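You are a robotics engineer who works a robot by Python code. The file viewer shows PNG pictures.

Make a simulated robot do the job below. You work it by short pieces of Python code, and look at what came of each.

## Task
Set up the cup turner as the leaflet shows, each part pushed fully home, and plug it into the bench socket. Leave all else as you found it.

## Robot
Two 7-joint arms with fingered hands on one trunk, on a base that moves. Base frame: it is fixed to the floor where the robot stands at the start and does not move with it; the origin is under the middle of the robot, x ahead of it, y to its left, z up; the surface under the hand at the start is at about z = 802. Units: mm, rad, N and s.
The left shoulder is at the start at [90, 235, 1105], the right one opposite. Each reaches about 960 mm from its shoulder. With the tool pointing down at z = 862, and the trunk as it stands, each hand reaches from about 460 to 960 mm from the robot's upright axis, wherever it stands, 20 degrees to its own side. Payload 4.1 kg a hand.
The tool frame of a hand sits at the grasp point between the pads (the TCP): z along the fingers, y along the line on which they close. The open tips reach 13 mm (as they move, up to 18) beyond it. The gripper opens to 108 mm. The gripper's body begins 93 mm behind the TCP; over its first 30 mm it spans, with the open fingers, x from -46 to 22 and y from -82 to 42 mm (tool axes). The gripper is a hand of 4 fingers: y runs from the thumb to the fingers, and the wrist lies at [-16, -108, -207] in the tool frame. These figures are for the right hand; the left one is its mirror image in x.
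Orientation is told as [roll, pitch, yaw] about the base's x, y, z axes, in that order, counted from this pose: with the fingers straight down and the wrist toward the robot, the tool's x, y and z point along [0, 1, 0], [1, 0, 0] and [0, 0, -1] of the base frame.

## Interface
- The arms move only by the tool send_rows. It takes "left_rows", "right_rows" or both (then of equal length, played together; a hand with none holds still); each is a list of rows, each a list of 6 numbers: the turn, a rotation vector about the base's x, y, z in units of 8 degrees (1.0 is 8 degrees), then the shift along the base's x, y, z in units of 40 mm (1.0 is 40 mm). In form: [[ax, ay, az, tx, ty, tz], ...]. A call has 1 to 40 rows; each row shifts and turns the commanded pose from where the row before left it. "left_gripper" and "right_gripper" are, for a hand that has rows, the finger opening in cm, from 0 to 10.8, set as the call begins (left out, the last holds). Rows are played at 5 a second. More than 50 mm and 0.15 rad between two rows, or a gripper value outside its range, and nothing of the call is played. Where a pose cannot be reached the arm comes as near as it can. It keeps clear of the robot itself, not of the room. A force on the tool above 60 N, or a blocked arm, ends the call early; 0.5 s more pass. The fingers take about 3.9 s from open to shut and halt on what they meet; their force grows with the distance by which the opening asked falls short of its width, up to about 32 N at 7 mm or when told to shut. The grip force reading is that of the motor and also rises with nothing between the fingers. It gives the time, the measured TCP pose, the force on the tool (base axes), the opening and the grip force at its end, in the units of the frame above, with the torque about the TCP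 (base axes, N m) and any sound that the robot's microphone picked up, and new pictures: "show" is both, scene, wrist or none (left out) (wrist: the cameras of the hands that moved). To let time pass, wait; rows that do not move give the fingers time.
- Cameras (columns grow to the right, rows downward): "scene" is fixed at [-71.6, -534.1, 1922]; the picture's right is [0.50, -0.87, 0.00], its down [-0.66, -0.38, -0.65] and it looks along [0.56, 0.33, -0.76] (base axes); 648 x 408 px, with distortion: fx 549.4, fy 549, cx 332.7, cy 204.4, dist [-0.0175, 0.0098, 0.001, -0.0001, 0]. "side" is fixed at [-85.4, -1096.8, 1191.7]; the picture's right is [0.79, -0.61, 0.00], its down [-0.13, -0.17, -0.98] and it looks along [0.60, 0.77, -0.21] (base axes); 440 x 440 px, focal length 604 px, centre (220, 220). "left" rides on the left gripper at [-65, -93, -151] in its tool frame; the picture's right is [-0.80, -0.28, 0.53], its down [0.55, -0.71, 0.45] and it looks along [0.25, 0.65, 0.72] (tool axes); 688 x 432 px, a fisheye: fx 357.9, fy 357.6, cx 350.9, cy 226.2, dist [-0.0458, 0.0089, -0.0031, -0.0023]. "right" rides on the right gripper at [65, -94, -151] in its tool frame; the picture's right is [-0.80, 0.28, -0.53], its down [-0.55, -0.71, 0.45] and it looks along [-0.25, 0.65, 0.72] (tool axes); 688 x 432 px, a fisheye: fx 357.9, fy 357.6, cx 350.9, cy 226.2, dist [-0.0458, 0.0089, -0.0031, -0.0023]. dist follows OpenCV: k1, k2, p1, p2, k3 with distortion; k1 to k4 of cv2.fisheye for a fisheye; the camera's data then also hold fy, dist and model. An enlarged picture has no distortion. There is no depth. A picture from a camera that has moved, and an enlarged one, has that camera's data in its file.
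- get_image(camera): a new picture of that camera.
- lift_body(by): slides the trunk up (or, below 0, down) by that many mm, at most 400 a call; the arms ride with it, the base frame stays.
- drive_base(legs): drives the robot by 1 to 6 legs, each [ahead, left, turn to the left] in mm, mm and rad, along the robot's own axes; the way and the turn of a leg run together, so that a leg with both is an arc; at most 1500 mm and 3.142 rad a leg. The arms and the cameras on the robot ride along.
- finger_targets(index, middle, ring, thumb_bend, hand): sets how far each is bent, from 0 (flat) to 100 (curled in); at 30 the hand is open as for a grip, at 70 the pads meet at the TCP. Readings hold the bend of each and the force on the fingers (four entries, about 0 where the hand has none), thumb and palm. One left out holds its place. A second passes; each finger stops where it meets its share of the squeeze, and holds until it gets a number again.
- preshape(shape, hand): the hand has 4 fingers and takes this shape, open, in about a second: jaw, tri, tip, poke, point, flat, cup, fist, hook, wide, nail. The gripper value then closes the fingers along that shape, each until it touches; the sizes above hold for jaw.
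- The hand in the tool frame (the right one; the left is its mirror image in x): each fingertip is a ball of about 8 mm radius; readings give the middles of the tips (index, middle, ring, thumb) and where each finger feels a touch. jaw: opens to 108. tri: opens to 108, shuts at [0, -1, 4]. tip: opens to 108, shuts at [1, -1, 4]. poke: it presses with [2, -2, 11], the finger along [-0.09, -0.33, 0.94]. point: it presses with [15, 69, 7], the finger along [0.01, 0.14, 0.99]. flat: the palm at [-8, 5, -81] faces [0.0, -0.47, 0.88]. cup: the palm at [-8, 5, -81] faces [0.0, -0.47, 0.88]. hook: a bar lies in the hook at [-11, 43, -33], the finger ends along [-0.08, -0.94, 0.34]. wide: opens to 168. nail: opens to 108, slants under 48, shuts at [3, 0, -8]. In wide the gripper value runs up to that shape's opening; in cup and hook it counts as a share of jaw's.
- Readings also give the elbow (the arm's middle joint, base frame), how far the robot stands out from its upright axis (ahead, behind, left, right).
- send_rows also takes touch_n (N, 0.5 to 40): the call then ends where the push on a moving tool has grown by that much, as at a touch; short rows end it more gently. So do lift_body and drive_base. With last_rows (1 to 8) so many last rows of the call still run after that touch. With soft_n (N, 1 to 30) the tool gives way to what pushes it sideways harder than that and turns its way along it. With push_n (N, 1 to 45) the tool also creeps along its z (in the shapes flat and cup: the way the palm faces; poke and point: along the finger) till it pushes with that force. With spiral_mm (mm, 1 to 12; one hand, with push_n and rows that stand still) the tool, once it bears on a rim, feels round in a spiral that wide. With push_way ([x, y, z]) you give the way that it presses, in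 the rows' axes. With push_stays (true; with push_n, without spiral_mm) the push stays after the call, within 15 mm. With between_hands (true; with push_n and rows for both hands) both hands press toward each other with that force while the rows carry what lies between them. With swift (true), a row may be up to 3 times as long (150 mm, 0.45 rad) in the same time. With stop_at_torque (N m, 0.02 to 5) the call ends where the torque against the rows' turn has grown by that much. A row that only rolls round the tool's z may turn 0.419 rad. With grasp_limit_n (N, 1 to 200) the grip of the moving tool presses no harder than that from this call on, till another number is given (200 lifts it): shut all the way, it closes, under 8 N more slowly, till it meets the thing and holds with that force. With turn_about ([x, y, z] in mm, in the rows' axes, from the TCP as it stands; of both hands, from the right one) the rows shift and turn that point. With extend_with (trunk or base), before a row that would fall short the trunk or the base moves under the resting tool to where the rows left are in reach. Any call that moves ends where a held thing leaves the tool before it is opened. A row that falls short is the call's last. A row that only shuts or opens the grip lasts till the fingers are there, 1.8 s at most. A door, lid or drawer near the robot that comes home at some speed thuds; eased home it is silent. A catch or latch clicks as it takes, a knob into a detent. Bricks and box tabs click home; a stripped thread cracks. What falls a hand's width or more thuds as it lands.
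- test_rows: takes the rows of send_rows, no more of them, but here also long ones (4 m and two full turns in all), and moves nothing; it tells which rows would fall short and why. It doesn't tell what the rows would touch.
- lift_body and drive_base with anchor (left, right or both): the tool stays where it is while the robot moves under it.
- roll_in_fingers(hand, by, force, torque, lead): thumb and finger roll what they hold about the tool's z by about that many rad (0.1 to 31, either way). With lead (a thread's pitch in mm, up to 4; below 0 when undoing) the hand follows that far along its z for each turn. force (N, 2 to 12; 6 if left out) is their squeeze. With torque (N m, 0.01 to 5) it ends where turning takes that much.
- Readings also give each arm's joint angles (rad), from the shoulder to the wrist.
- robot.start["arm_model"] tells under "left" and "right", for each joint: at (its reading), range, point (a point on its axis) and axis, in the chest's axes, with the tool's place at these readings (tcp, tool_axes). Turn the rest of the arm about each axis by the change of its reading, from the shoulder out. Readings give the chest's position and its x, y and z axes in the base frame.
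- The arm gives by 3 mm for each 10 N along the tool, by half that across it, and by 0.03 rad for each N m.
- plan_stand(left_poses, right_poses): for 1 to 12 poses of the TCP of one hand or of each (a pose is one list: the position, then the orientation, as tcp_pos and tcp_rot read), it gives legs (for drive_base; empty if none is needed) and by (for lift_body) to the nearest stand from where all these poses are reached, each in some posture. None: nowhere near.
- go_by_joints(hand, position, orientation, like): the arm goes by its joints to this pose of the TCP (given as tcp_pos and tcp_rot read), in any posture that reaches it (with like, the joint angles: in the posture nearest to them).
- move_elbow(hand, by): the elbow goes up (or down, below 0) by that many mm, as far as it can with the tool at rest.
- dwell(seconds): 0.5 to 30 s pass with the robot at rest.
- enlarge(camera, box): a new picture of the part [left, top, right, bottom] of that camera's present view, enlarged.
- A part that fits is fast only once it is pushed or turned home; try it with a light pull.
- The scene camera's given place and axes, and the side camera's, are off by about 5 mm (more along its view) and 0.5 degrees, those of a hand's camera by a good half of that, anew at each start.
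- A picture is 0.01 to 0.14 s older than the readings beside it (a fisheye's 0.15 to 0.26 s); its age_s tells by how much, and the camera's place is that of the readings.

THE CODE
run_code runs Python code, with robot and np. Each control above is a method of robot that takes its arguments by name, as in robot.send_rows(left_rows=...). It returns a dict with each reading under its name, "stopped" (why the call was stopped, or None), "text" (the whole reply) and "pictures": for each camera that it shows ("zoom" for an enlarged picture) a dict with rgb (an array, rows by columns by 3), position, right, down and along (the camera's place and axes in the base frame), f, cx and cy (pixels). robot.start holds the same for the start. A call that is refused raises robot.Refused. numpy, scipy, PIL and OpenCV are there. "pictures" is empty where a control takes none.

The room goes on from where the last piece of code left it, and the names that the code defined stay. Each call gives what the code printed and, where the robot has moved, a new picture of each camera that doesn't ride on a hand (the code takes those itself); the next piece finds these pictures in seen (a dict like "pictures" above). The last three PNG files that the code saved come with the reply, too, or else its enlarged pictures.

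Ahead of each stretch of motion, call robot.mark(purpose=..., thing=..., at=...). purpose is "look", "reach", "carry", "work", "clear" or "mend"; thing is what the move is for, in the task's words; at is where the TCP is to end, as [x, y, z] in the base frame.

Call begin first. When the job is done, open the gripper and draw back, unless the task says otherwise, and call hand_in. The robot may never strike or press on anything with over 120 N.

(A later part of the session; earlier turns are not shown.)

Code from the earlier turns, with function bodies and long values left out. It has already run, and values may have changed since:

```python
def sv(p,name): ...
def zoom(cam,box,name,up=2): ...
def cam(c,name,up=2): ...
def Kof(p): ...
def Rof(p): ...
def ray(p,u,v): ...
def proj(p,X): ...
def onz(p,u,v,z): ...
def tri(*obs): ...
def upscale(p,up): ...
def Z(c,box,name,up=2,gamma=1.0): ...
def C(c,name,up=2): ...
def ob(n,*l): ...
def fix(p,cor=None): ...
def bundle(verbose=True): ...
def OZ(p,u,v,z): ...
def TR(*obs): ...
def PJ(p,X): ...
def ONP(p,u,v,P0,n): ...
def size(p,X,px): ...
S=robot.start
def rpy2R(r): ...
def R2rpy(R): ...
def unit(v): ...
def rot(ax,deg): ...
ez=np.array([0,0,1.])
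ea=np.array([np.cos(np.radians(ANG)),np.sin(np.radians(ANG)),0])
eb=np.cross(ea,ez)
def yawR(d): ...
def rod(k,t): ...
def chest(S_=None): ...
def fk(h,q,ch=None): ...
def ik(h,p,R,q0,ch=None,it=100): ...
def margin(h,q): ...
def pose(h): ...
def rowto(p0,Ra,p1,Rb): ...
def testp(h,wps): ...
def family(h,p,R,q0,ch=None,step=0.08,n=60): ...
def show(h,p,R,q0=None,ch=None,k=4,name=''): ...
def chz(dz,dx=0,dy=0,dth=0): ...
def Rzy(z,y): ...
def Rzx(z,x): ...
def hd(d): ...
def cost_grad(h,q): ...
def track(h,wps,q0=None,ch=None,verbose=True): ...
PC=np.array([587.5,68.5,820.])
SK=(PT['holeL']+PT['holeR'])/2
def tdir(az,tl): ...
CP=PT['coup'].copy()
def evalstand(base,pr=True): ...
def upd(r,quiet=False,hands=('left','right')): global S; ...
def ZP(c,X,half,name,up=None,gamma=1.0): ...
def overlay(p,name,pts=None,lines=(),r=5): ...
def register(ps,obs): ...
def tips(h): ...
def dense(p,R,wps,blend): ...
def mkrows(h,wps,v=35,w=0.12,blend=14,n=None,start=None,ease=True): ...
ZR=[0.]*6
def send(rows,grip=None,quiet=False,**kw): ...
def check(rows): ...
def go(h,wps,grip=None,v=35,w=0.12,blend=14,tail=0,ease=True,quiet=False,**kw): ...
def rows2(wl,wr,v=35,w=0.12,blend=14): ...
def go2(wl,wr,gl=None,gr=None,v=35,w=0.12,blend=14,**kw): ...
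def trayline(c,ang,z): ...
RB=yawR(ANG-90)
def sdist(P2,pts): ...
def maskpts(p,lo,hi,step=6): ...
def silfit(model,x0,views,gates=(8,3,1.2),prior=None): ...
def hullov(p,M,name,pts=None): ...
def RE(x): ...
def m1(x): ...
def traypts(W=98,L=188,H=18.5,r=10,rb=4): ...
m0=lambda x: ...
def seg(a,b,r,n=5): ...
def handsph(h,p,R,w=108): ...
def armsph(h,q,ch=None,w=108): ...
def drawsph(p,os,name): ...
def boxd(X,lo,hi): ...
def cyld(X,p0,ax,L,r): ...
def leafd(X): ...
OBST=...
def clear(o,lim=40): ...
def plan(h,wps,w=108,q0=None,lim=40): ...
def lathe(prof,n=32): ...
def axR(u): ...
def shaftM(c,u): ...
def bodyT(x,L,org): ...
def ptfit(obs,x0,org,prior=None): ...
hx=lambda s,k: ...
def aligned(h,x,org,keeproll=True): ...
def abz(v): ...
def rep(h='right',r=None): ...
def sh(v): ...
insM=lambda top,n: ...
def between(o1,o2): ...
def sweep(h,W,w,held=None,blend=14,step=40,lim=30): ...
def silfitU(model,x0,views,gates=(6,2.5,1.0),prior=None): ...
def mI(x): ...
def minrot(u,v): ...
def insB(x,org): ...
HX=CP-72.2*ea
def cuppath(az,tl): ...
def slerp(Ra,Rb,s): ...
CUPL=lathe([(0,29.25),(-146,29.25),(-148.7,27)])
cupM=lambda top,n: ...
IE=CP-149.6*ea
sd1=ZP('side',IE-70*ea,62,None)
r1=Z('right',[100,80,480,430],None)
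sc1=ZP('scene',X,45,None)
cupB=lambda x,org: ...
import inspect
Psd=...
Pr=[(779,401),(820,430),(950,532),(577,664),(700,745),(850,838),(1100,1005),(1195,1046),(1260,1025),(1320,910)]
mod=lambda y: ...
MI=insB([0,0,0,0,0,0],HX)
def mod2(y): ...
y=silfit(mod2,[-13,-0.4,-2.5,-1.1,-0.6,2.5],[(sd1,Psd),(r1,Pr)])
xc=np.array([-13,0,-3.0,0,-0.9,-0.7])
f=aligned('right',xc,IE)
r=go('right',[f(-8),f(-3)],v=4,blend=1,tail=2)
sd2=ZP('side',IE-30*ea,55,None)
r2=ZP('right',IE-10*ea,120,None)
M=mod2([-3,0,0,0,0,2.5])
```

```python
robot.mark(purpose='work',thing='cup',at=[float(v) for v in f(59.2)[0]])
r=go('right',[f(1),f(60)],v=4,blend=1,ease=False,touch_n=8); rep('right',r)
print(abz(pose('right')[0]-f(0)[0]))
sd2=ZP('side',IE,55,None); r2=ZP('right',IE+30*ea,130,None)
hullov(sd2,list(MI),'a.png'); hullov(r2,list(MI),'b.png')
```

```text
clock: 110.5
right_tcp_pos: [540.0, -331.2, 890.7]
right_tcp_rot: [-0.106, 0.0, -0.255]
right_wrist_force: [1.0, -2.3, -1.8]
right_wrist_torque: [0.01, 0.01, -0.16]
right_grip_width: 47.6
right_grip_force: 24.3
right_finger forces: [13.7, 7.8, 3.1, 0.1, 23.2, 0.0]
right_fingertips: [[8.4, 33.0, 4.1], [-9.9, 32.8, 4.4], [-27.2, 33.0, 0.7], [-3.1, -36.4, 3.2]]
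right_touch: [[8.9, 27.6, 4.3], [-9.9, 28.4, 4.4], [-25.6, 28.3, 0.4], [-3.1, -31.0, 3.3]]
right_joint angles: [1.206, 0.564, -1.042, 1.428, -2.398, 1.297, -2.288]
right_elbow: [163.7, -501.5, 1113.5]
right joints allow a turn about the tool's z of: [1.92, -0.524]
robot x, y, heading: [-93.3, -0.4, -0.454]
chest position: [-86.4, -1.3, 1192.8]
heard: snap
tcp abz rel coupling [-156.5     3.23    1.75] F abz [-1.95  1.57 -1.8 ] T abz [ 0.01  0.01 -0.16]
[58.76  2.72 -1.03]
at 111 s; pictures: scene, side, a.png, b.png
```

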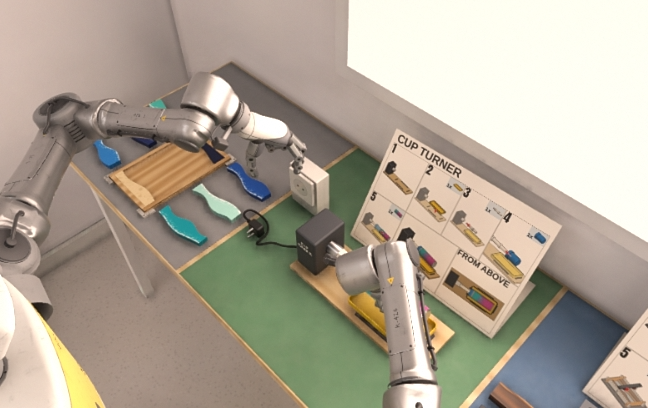

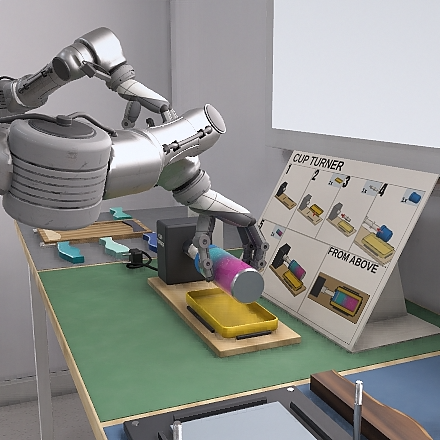

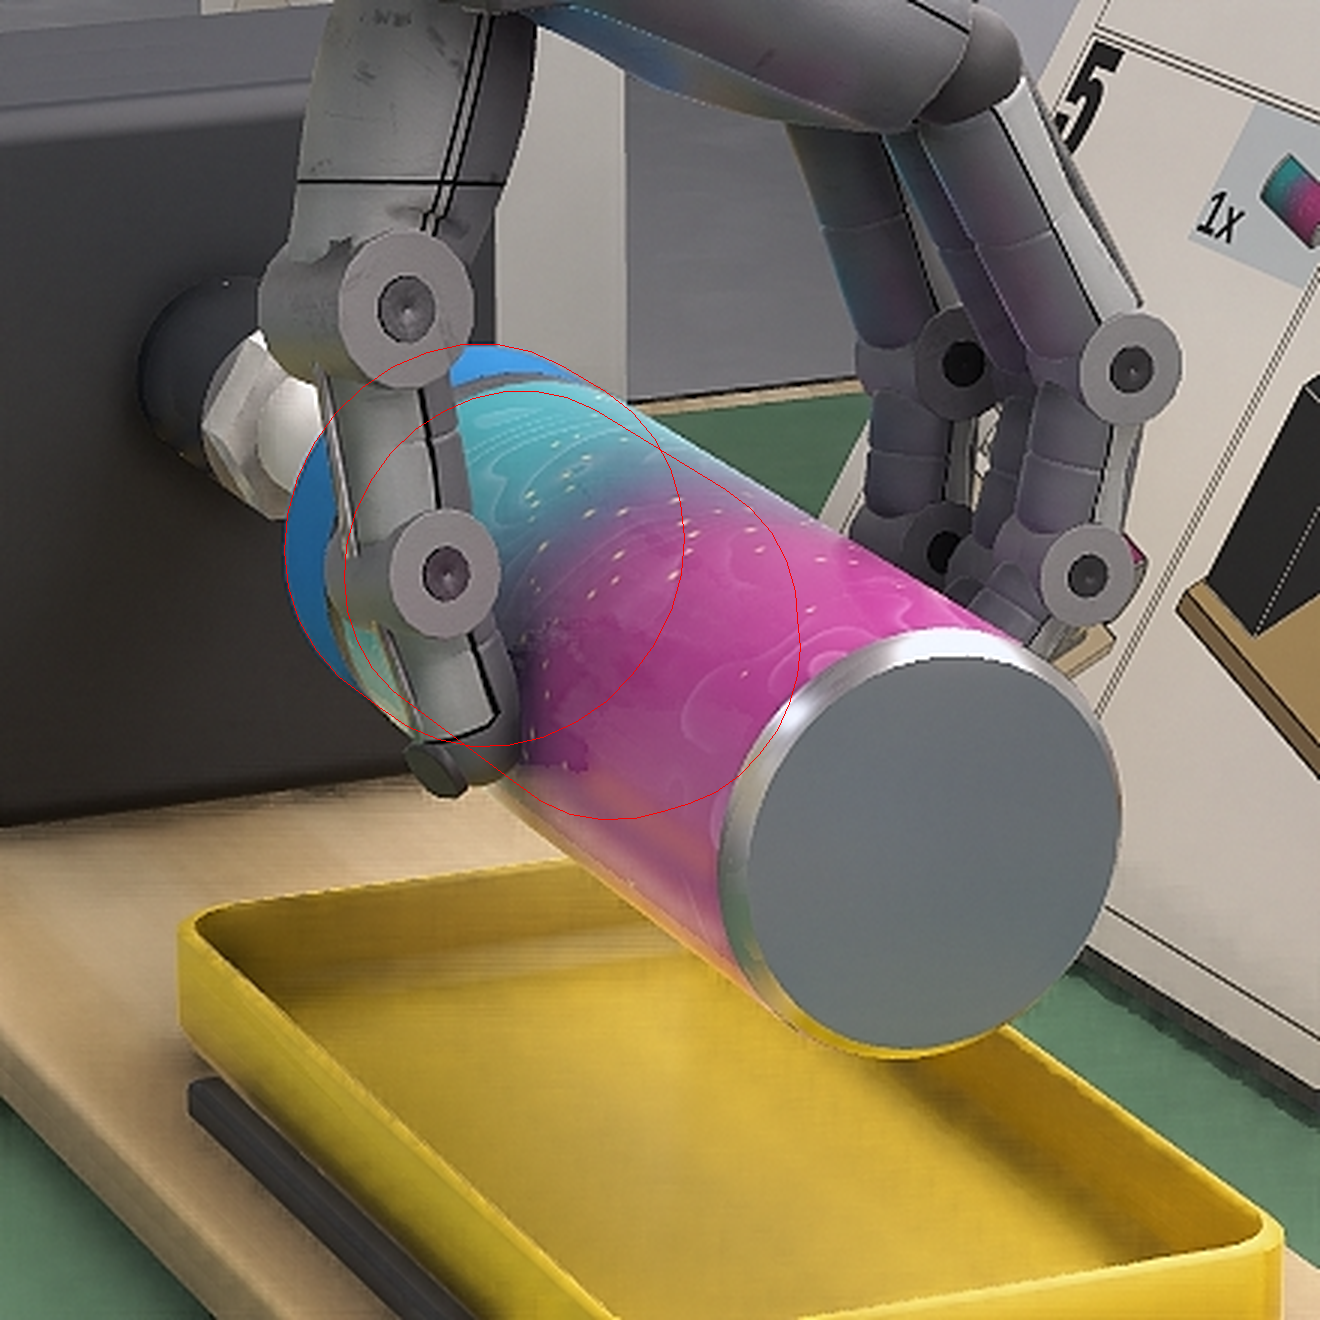

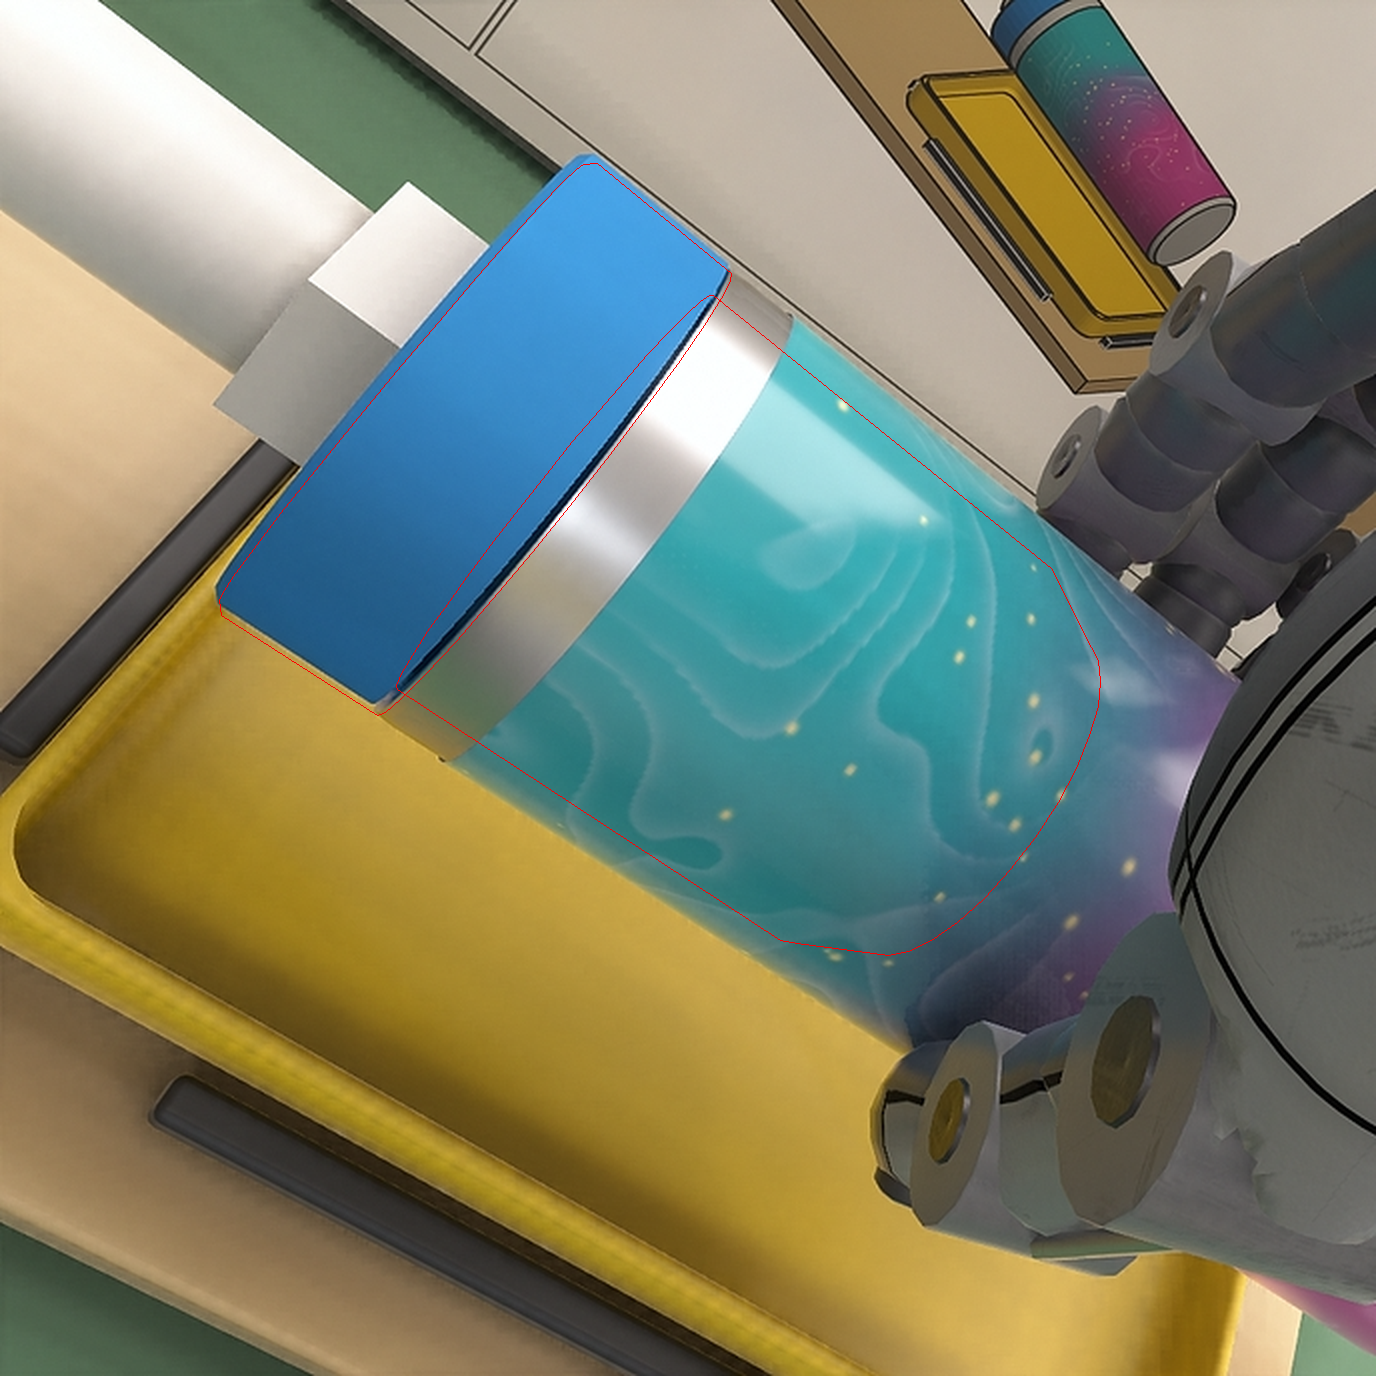

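```python
r=send({'right':[sh(1.1*ea)]*4+[ZR]*2},quiet=True,touch_n=9); rep('right',r); print(r.get('heard'),r['stopped'])
r2=ZP('right',IE+50*ea,90,'a.png')
```

```text
STOPPED stopped in row 6 (right hand): the force on the tool changed by as much as was asked; the commanded pose now lies on the row's line, as far along as the tool got
tcp abz rel coupling [-156.11    3.54    1.65] F abz [-10.4    0.49  -1.12] T abz [-0.05 -0.03 -0.06]
None stopped in row 6 (right hand): the force on the tool changed by as much as was asked; the commanded pose now lies on the row's line, as far along as the tool got
at 112 s; pictures: scene, side, a.png
```

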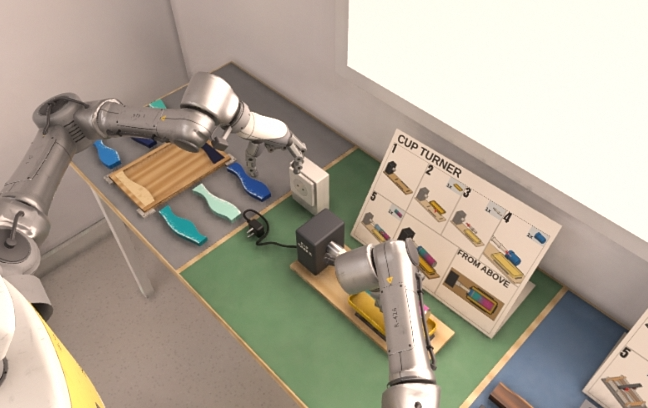

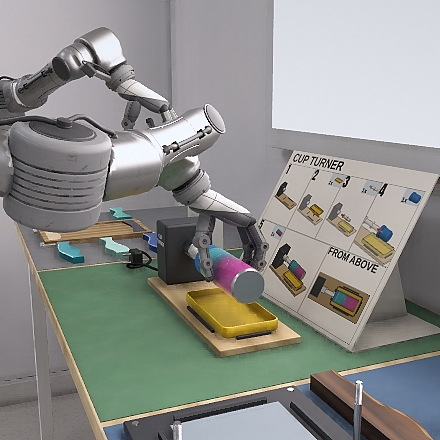

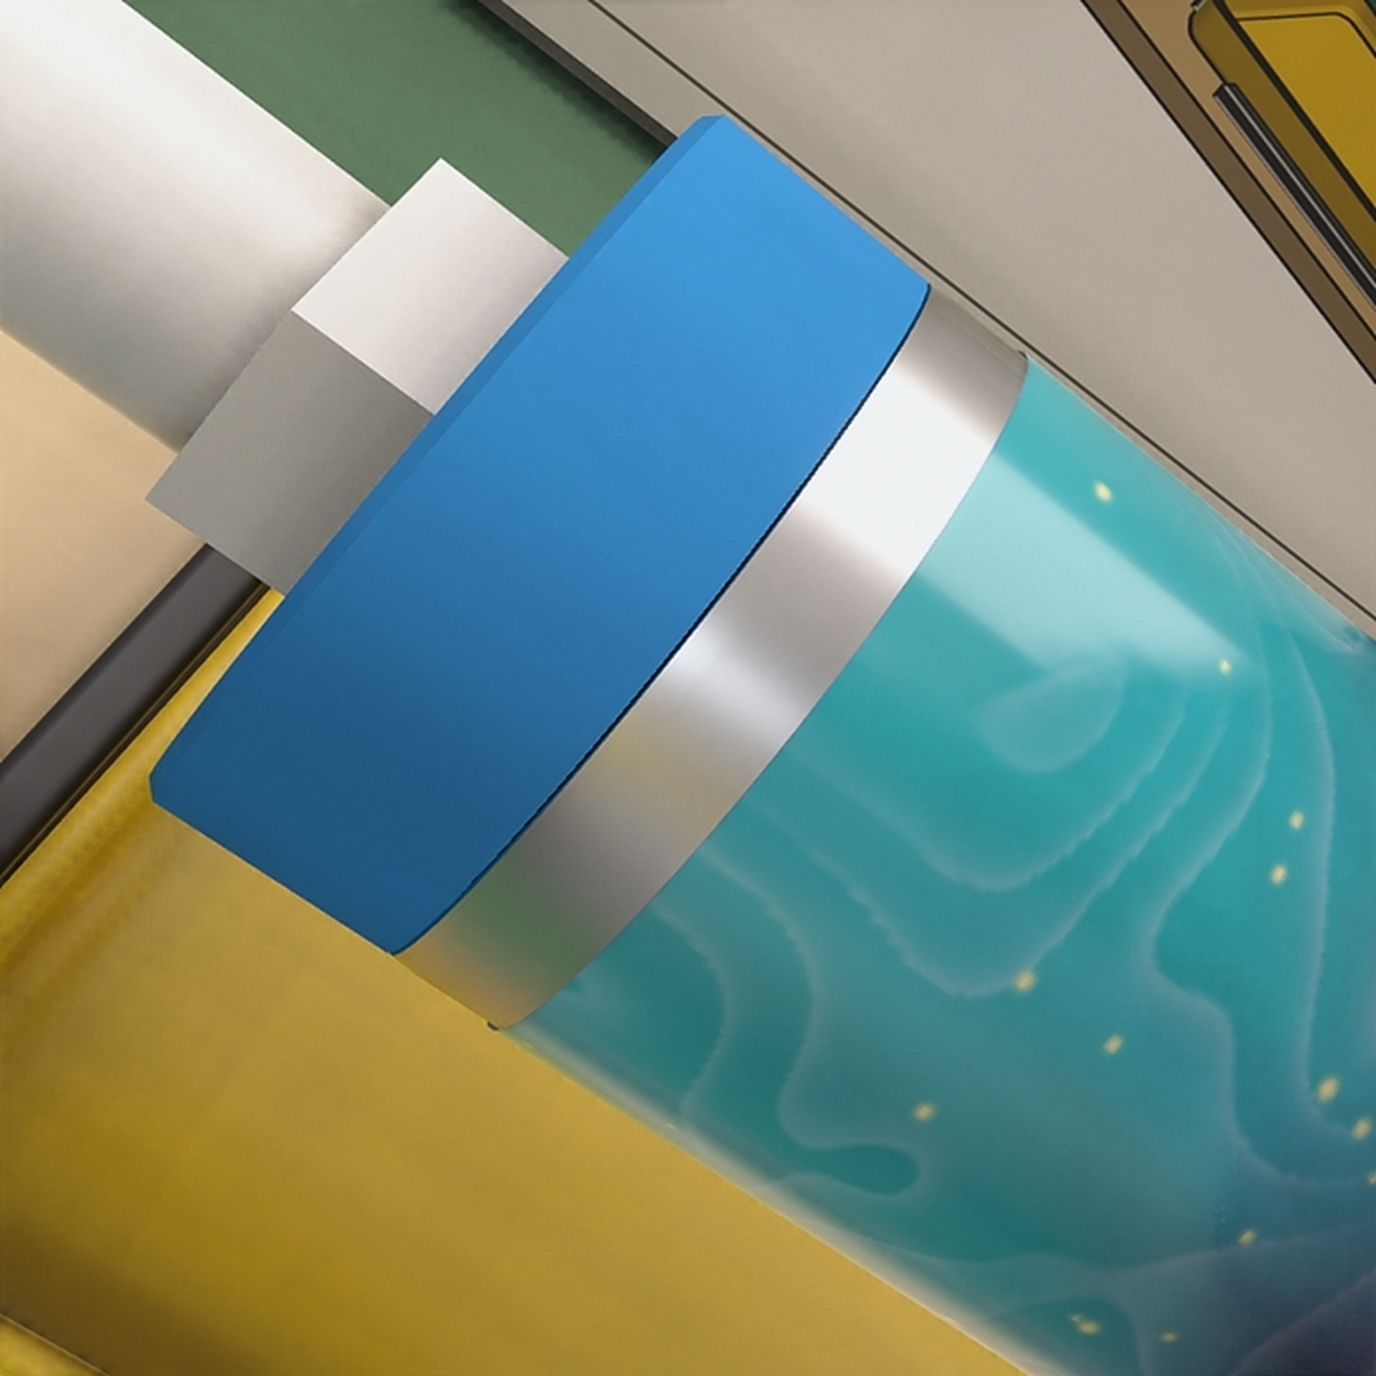

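```python
print(r['text'])
g=robot.get_image(camera='side'); print(g['text'])
```

```text
clock: 112.5
left_tcp_pos: [588.7, -10.3, 1070.5]
left_tcp_rot: [0.001, -0.004, -0.787]
left_wrist_force: [-0.2, -0.2, -0.3]
left_mean force: [-0.11, 0.44, 0.06]
left_wrist_torque: [-0.02, 0.03, -0.01]
left_grip_width: 73.4
left_grip_force: 0.0
left_shape: tri
left_bend: [43.0, 43.0, 95.0, 43.0]
left_finger forces: [0.0, 0.0, 0.0, 0.1, 0.1, 0.0]
left_fingertips: [[-8.8, 44.9, 4.9], [8.6, 43.6, 3.1], [27.7, -8.4, -60.6], [5.5, -43.3, 3.3]]
left_joint angles: [0.88, 1.246, -0.586, 2.178, 1.185, -1.344, 0.719]
left_elbow: [408.3, 385.5, 1164.4]
right_tcp_pos: [540.4, -330.9, 890.6]
right_tcp_rot: [-0.111, -0.002, -0.257]
right_wrist_force: [-1.0, -3.2, -1.9]
right_mean force: [-2.28, -10.16, -1.12]
right_wrist_torque: [-0.04, -0.04, -0.06]
right_grip_width: 47.6
right_grip_force: 25.9
right_shape: jaw
right_bend: [52.0, 51.0, 52.0, 55.0]
right_finger forces: [13.1, 7.6, 3.5, 0.1, 23.9, 0.0]
right_fingertips: [[8.4, 33.0, 4.1], [-9.9, 32.8, 4.4], [-27.2, 33.0, 0.7], [-3.1, -36.4, 3.2]]
right_touch: [[6.7, 28.2, 3.7], [-9.8, 28.4, 4.7], [-27.2, 28.3, 1.8], [-1.9, -31.4, 3.3]]
right_joint angles: [1.203, 0.557, -1.033, 1.426, -2.409, 1.309, -2.292]
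right_elbow: [165.2, -496.1, 1112.9]
right joints allow a turn about the tool's z of: [1.92, -0.524]
trunk travel left (down, up): [-699.0, 241.0]
robot x, y, heading: [-93.3, -0.3, -0.452]
stands out: [784.0, 289.0, 641.0, 416.0]
chest position: [-86.4, -0.7, 1192.6]
chest axes: [[0.9024, -0.4309, -0.0048], [0.4309, 0.9024, -0.0004], [0.0045, -0.0017, 1.0]]
stopped in row 6 (right hand): the force on the tool changed by as much as was asked; the commanded pose now lies on the row's line, as far along as the tool got
taken
at 112 s; pictures: none, as the robot has not moved
```

```python
r=send({'right':[sh(-1.2*ea)]*3+[ZR]*3},quiet=True); rep('right',r); print(r.get('heard'),r['stopped'])
r2=ZP('right',IE+50*ea,90,'a.png'); r3=C('right','b.png')
```

```text
tcp abz rel coupling [-156.76    3.82    1.65] F abz [ 2.43 -0.96 -0.81] T abz [-0.04 -0.02 -0.14]
None None
at 114 s; pictures: scene, side, a.png, b.png
```

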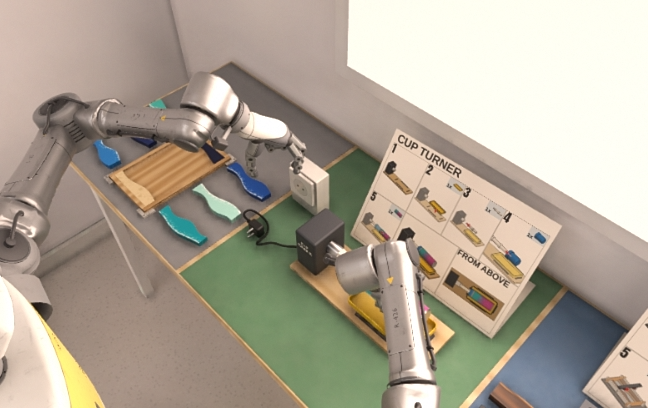

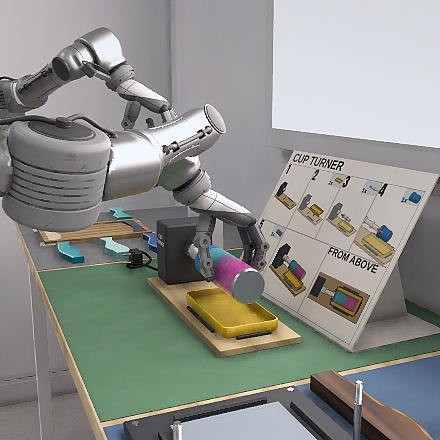

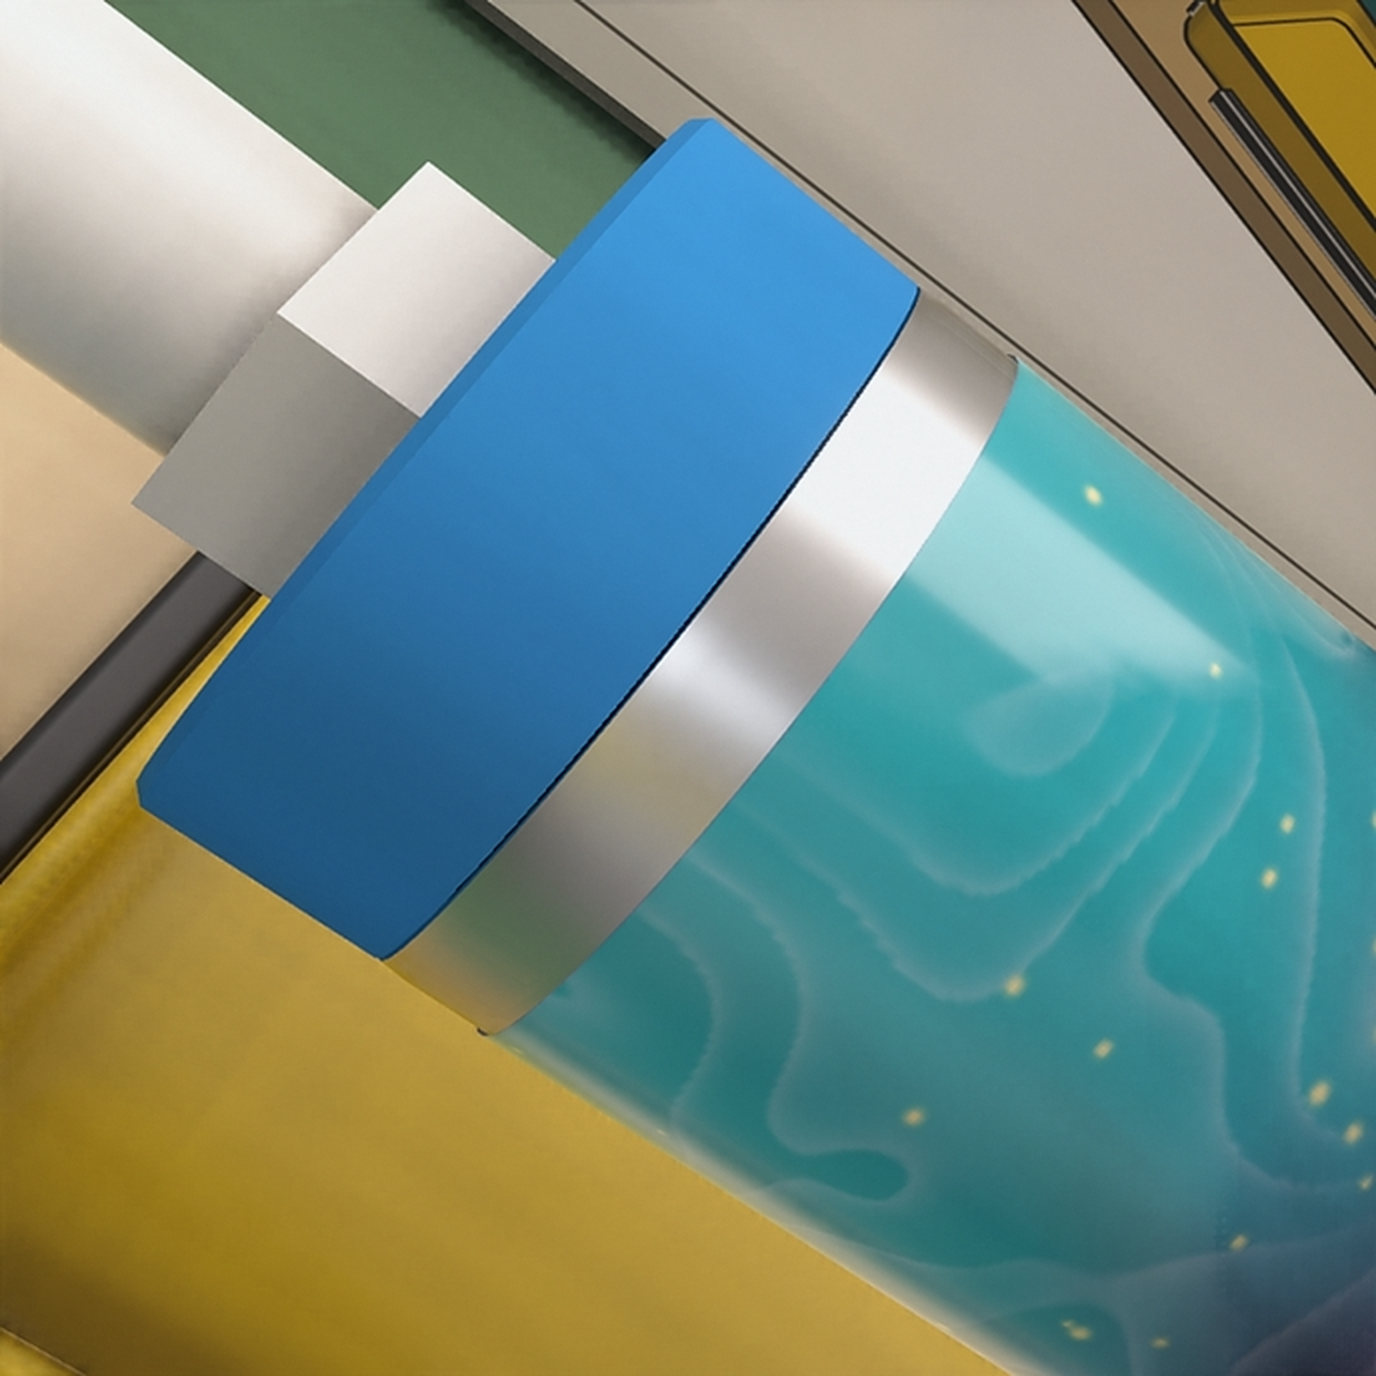

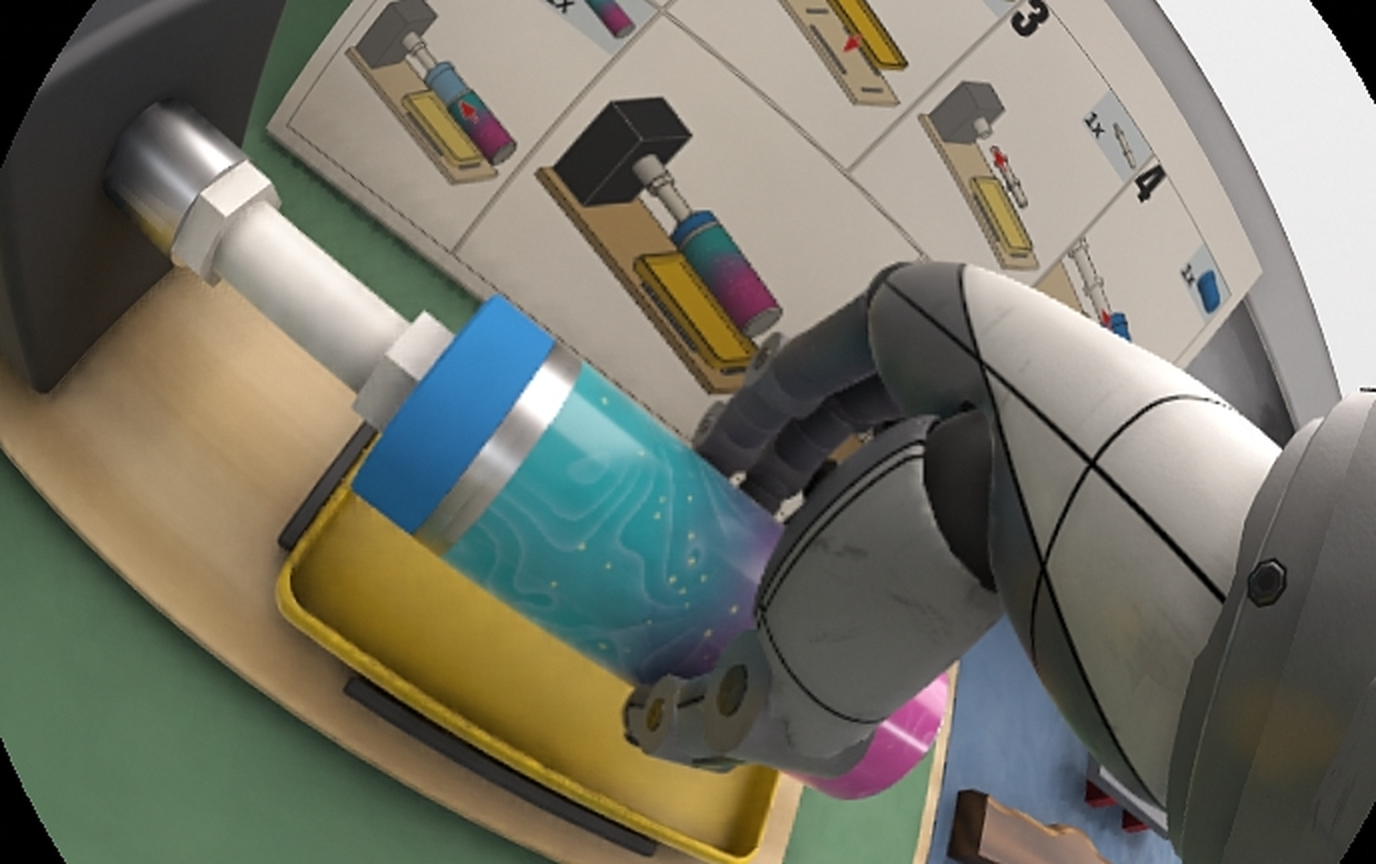

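```python
print(OBST)
lp=ZP('left',PC,50,'a.png',gamma=0.6); sp=ZP('scene',PC,34,'b.png',gamma=0.6); ls=ZP('left',SK,70,'c.png')
```

```text
{'table': <function <lambda> at 0x7fbd9d42b9c0>, 'motor': <function <lambda> at 0x7fbd9d42ba60>, 'socket': <function <lambda> at 0x7fbd9d42bb00>, 'leaf': <function leafd at 0x7fbd9d42b920>, 'wall': <function <lambda> at 0x7fbd9d42bc40>, 'coup': <function <lambda> at 0x7fbd9d42bce0>, 'ins': <function <lambda> at 0x7fbd9d412d40>, 'tray': <function <lambda> at 0x7fbd9d413100>, 'board': <function <lambda> at 0x7fbd9d40bf60>}
at 114 s; pictures: a.png, b.png, c.png
```

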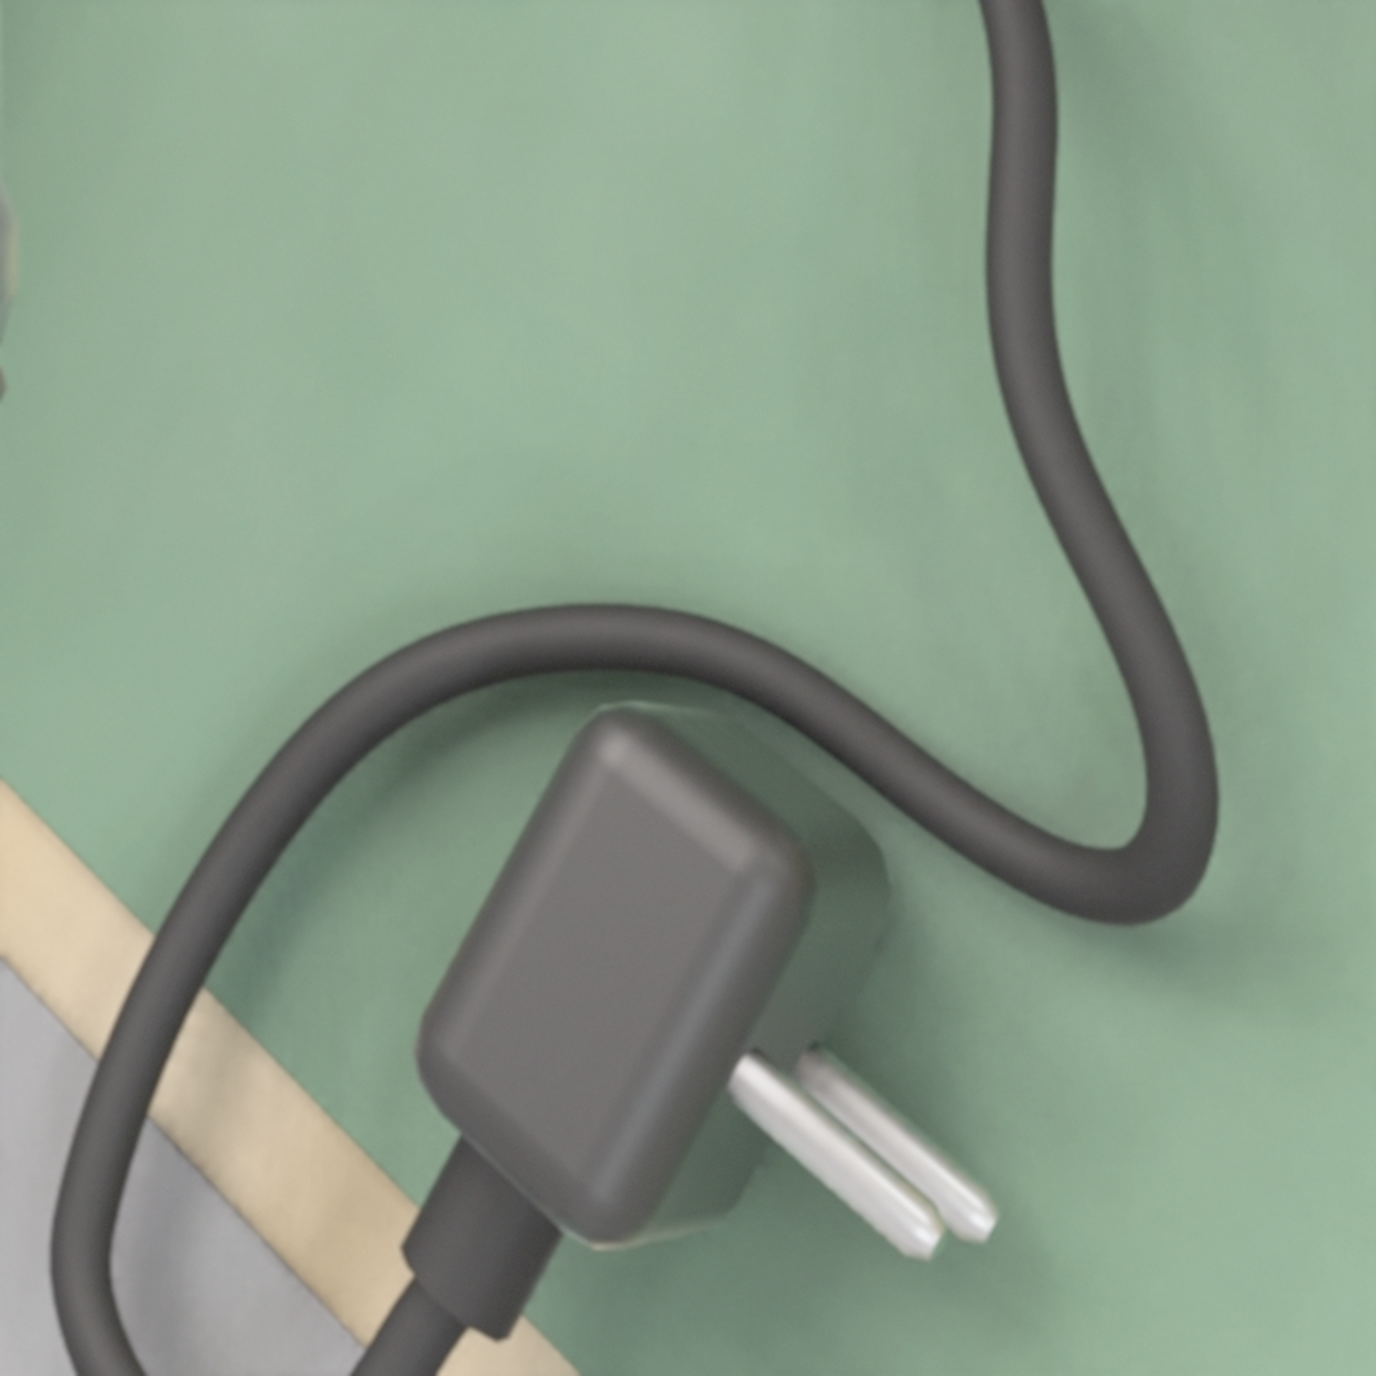

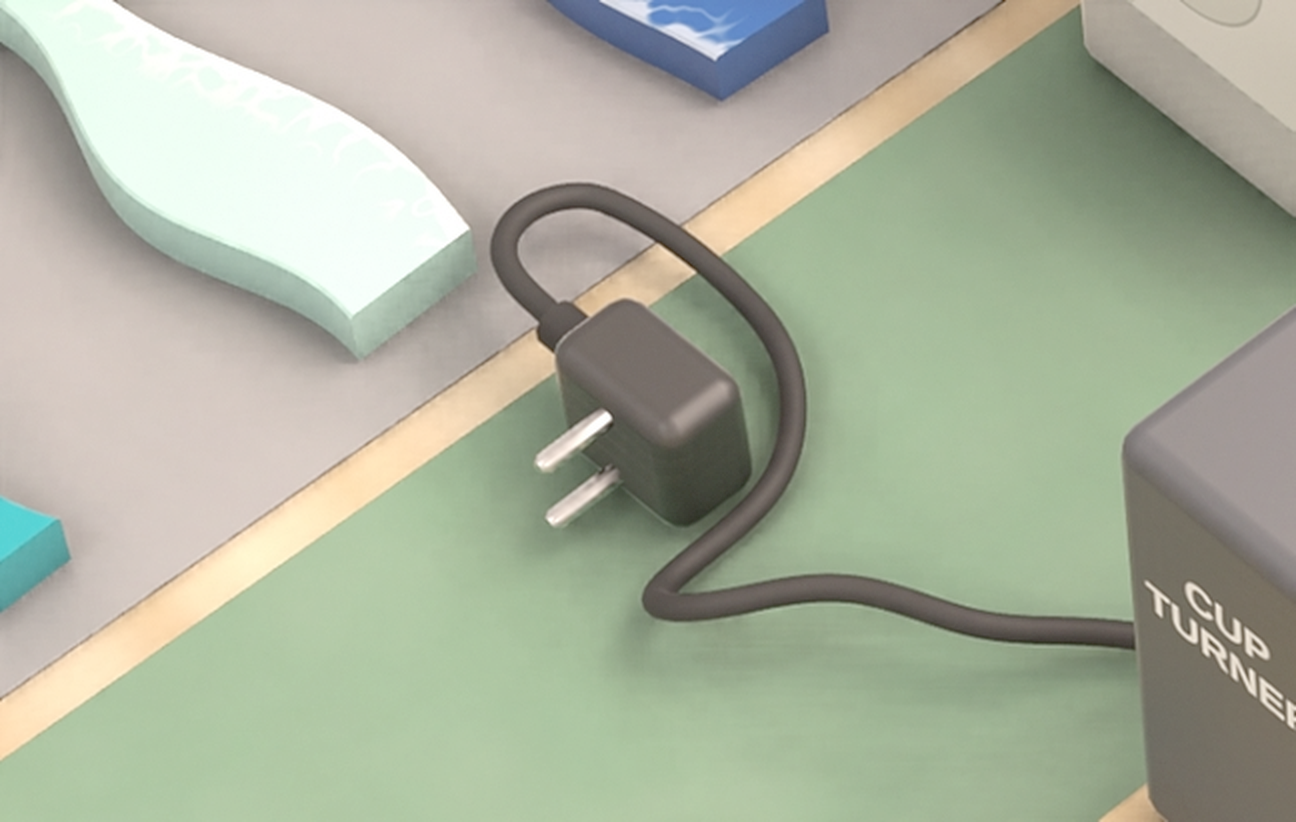

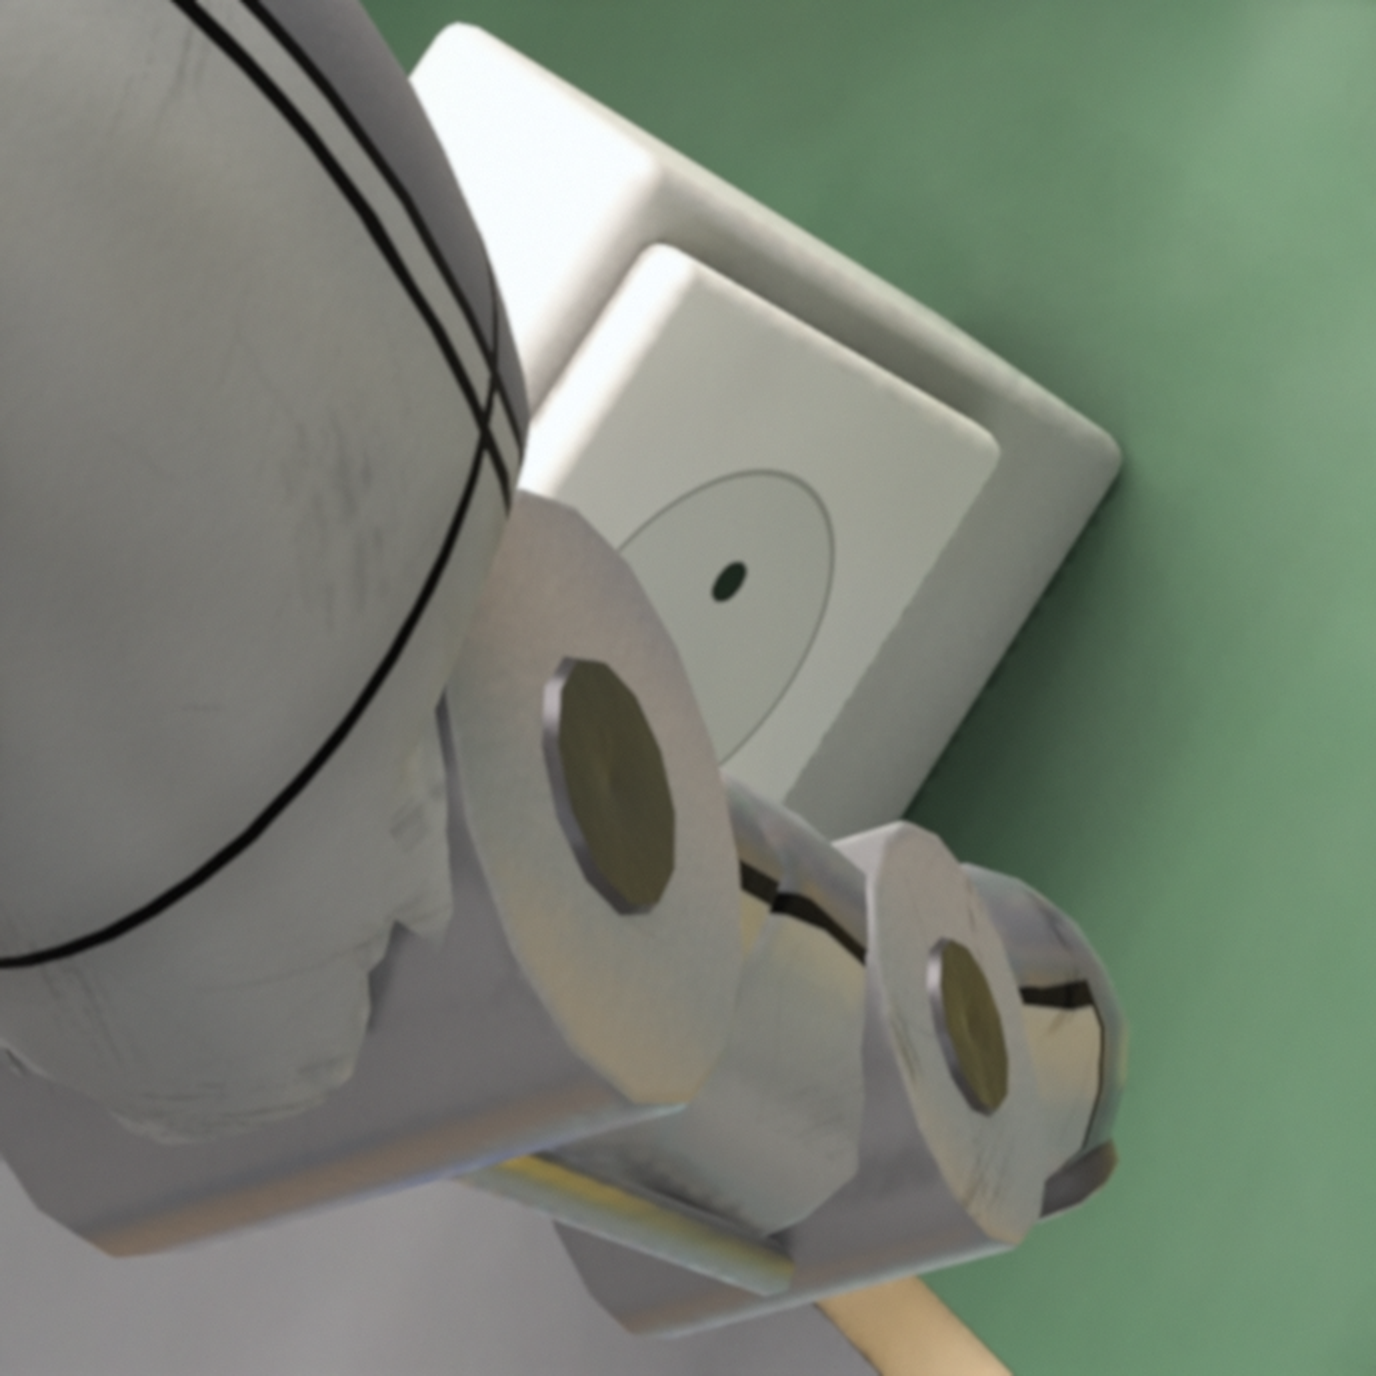

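```python
p,R=pose('right')
OBST['cup']=lambda X:np.linalg.norm((X-CP)-np.outer(np.clip((X-CP)@ea,-215,-100),ea),axis=1)-30
W=[(p+1.5*ea+65*ez,R),(p+130*ez-130*eb-70*ea,RB)]
sweep('right',W,80,blend=25)
print(check({'right':mkrows('right',W,blend=25)}))
robot.mark(purpose='clear',thing='cup',at=[float(v) for v in W[-1][0]])
r=send({'right':[sh(0.8*ea)]*2+[ZR]*4},{'right':8.2}); rep('right',r)
```

```text
err 0.000 margin 0.51
[ 539. -331.  929.] m 0.51 elb [ 171. -501. 1134.] ins-fingers 23, cup-thumb 20 | other 
[ 524. -334.  959.] m 0.56 elb [ 163. -514. 1150.]  | other 
[ 491. -342.  978.] m 0.60 elb [ 140. -538. 1160.]  | other 
[ 456. -351.  994.] m 0.58 elb [ 113. -561. 1168.]  | other 
[ 420. -359. 1010.] m 0.57 elb [  83. -581. 1178.]  | other 
[ 397. -365. 1021.] m 0.57 elb [  62. -592. 1186.]  | other 
(True, 'every row is in reach\nright fingertips at the last pose, as now bent (base frame): [[428.0, -365.0, 1017.0], [424.0, -384.0, 1017.0], [419.0, -400.0, 1021.0], [359.0, -359.0, 1018.0]]')
clock: 116.5
right_tcp_pos: [540.4, -331.0, 890.5]
right_tcp_rot: [-0.11, -0.002, -0.255]
right_wrist_force: [0.1, 0.3, -0.3]
right_mean force: [0.0, -0.1, -0.04]
right_wrist_torque: [0.01, 0.0, 0.0]
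right_grip_width: 84.0
right_grip_force: 0.2
right_finger forces: [0.1, 0.1, 0.0, 0.0, 0.0, 0.0]
right_fingertips: [[8.8, 48.4, 4.8], [-9.6, 49.0, 3.6], [-26.2, 49.4, 0.2], [-5.7, -49.1, 3.3]]
right_joint angles: [1.203, 0.559, -1.033, 1.426, -2.405, 1.304, -2.295]
right_elbow: [166.7, -496.6, 1112.8]
right joints allow a turn about the tool's z of: [1.92, -0.524]
robot x, y, heading: [-93.3, -0.4, -0.452]
chest position: [-86.0, -0.2, 1191.5]
tcp abz rel coupling [-156.2     3.57    1.55] F abz [-0.1   0.03 -0.04] T abz [0.   0.01 0.  ]
at 117 s; pictures: scene, side
```

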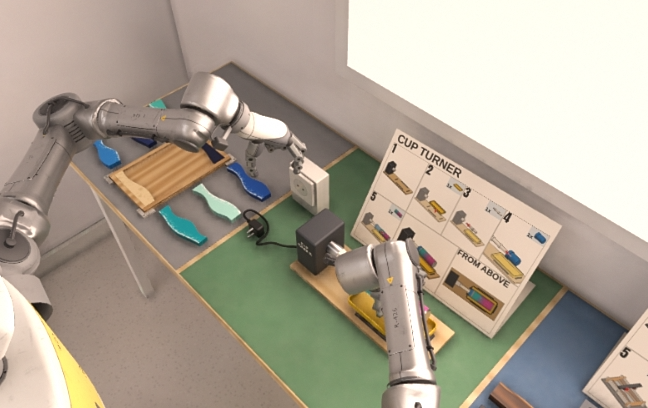

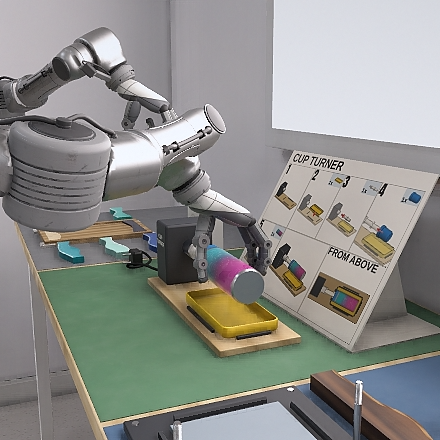

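```python
p,R=pose('right')
W=[(p+70*ez,R),(p+115*ez-135*eb-50*ea,RB)]
robot.mark(purpose='clear',thing='cup',at=[float(v) for v in W[-1][0]])
r=go('right',W,grip=9.5,v=28,blend=25)
sd3=ZP('side',IE,75,'a.png'); r3=C('right','b.png')
```

```text
clock: 119.0
right_tcp_pos: [395.3, -344.1, 1004.8]
right_tcp_rot: [-0.003, 0.0, -0.271]
right_wrist_force: [-0.3, 0.5, 0.2]
right_wrist_torque: [0.02, -0.05, 0.03]
right_grip_width: 96.3
right_grip_force: 0.1
right_finger forces: [0.0, 0.0, 0.0, 0.0, 0.0, 0.0]
right_fingertips: [[9.1, 55.1, 5.1], [-8.8, 55.0, 3.4], [-28.0, 55.9, -0.3], [-7.6, -54.5, 2.6]]
right_joint angles: [1.185, 0.906, -0.874, 1.977, -2.169, 1.504, -2.112]
right_elbow: [74.8, -584.1, 1164.4]
right joints allow a turn about the tool's z of: [5.411, -0.698]
robot x, y, heading: [-93.3, -0.4, -0.452]
chest position: [-87.0, -1.6, 1191.5]
at 119 s; pictures: scene, side, a.png, b.png
```

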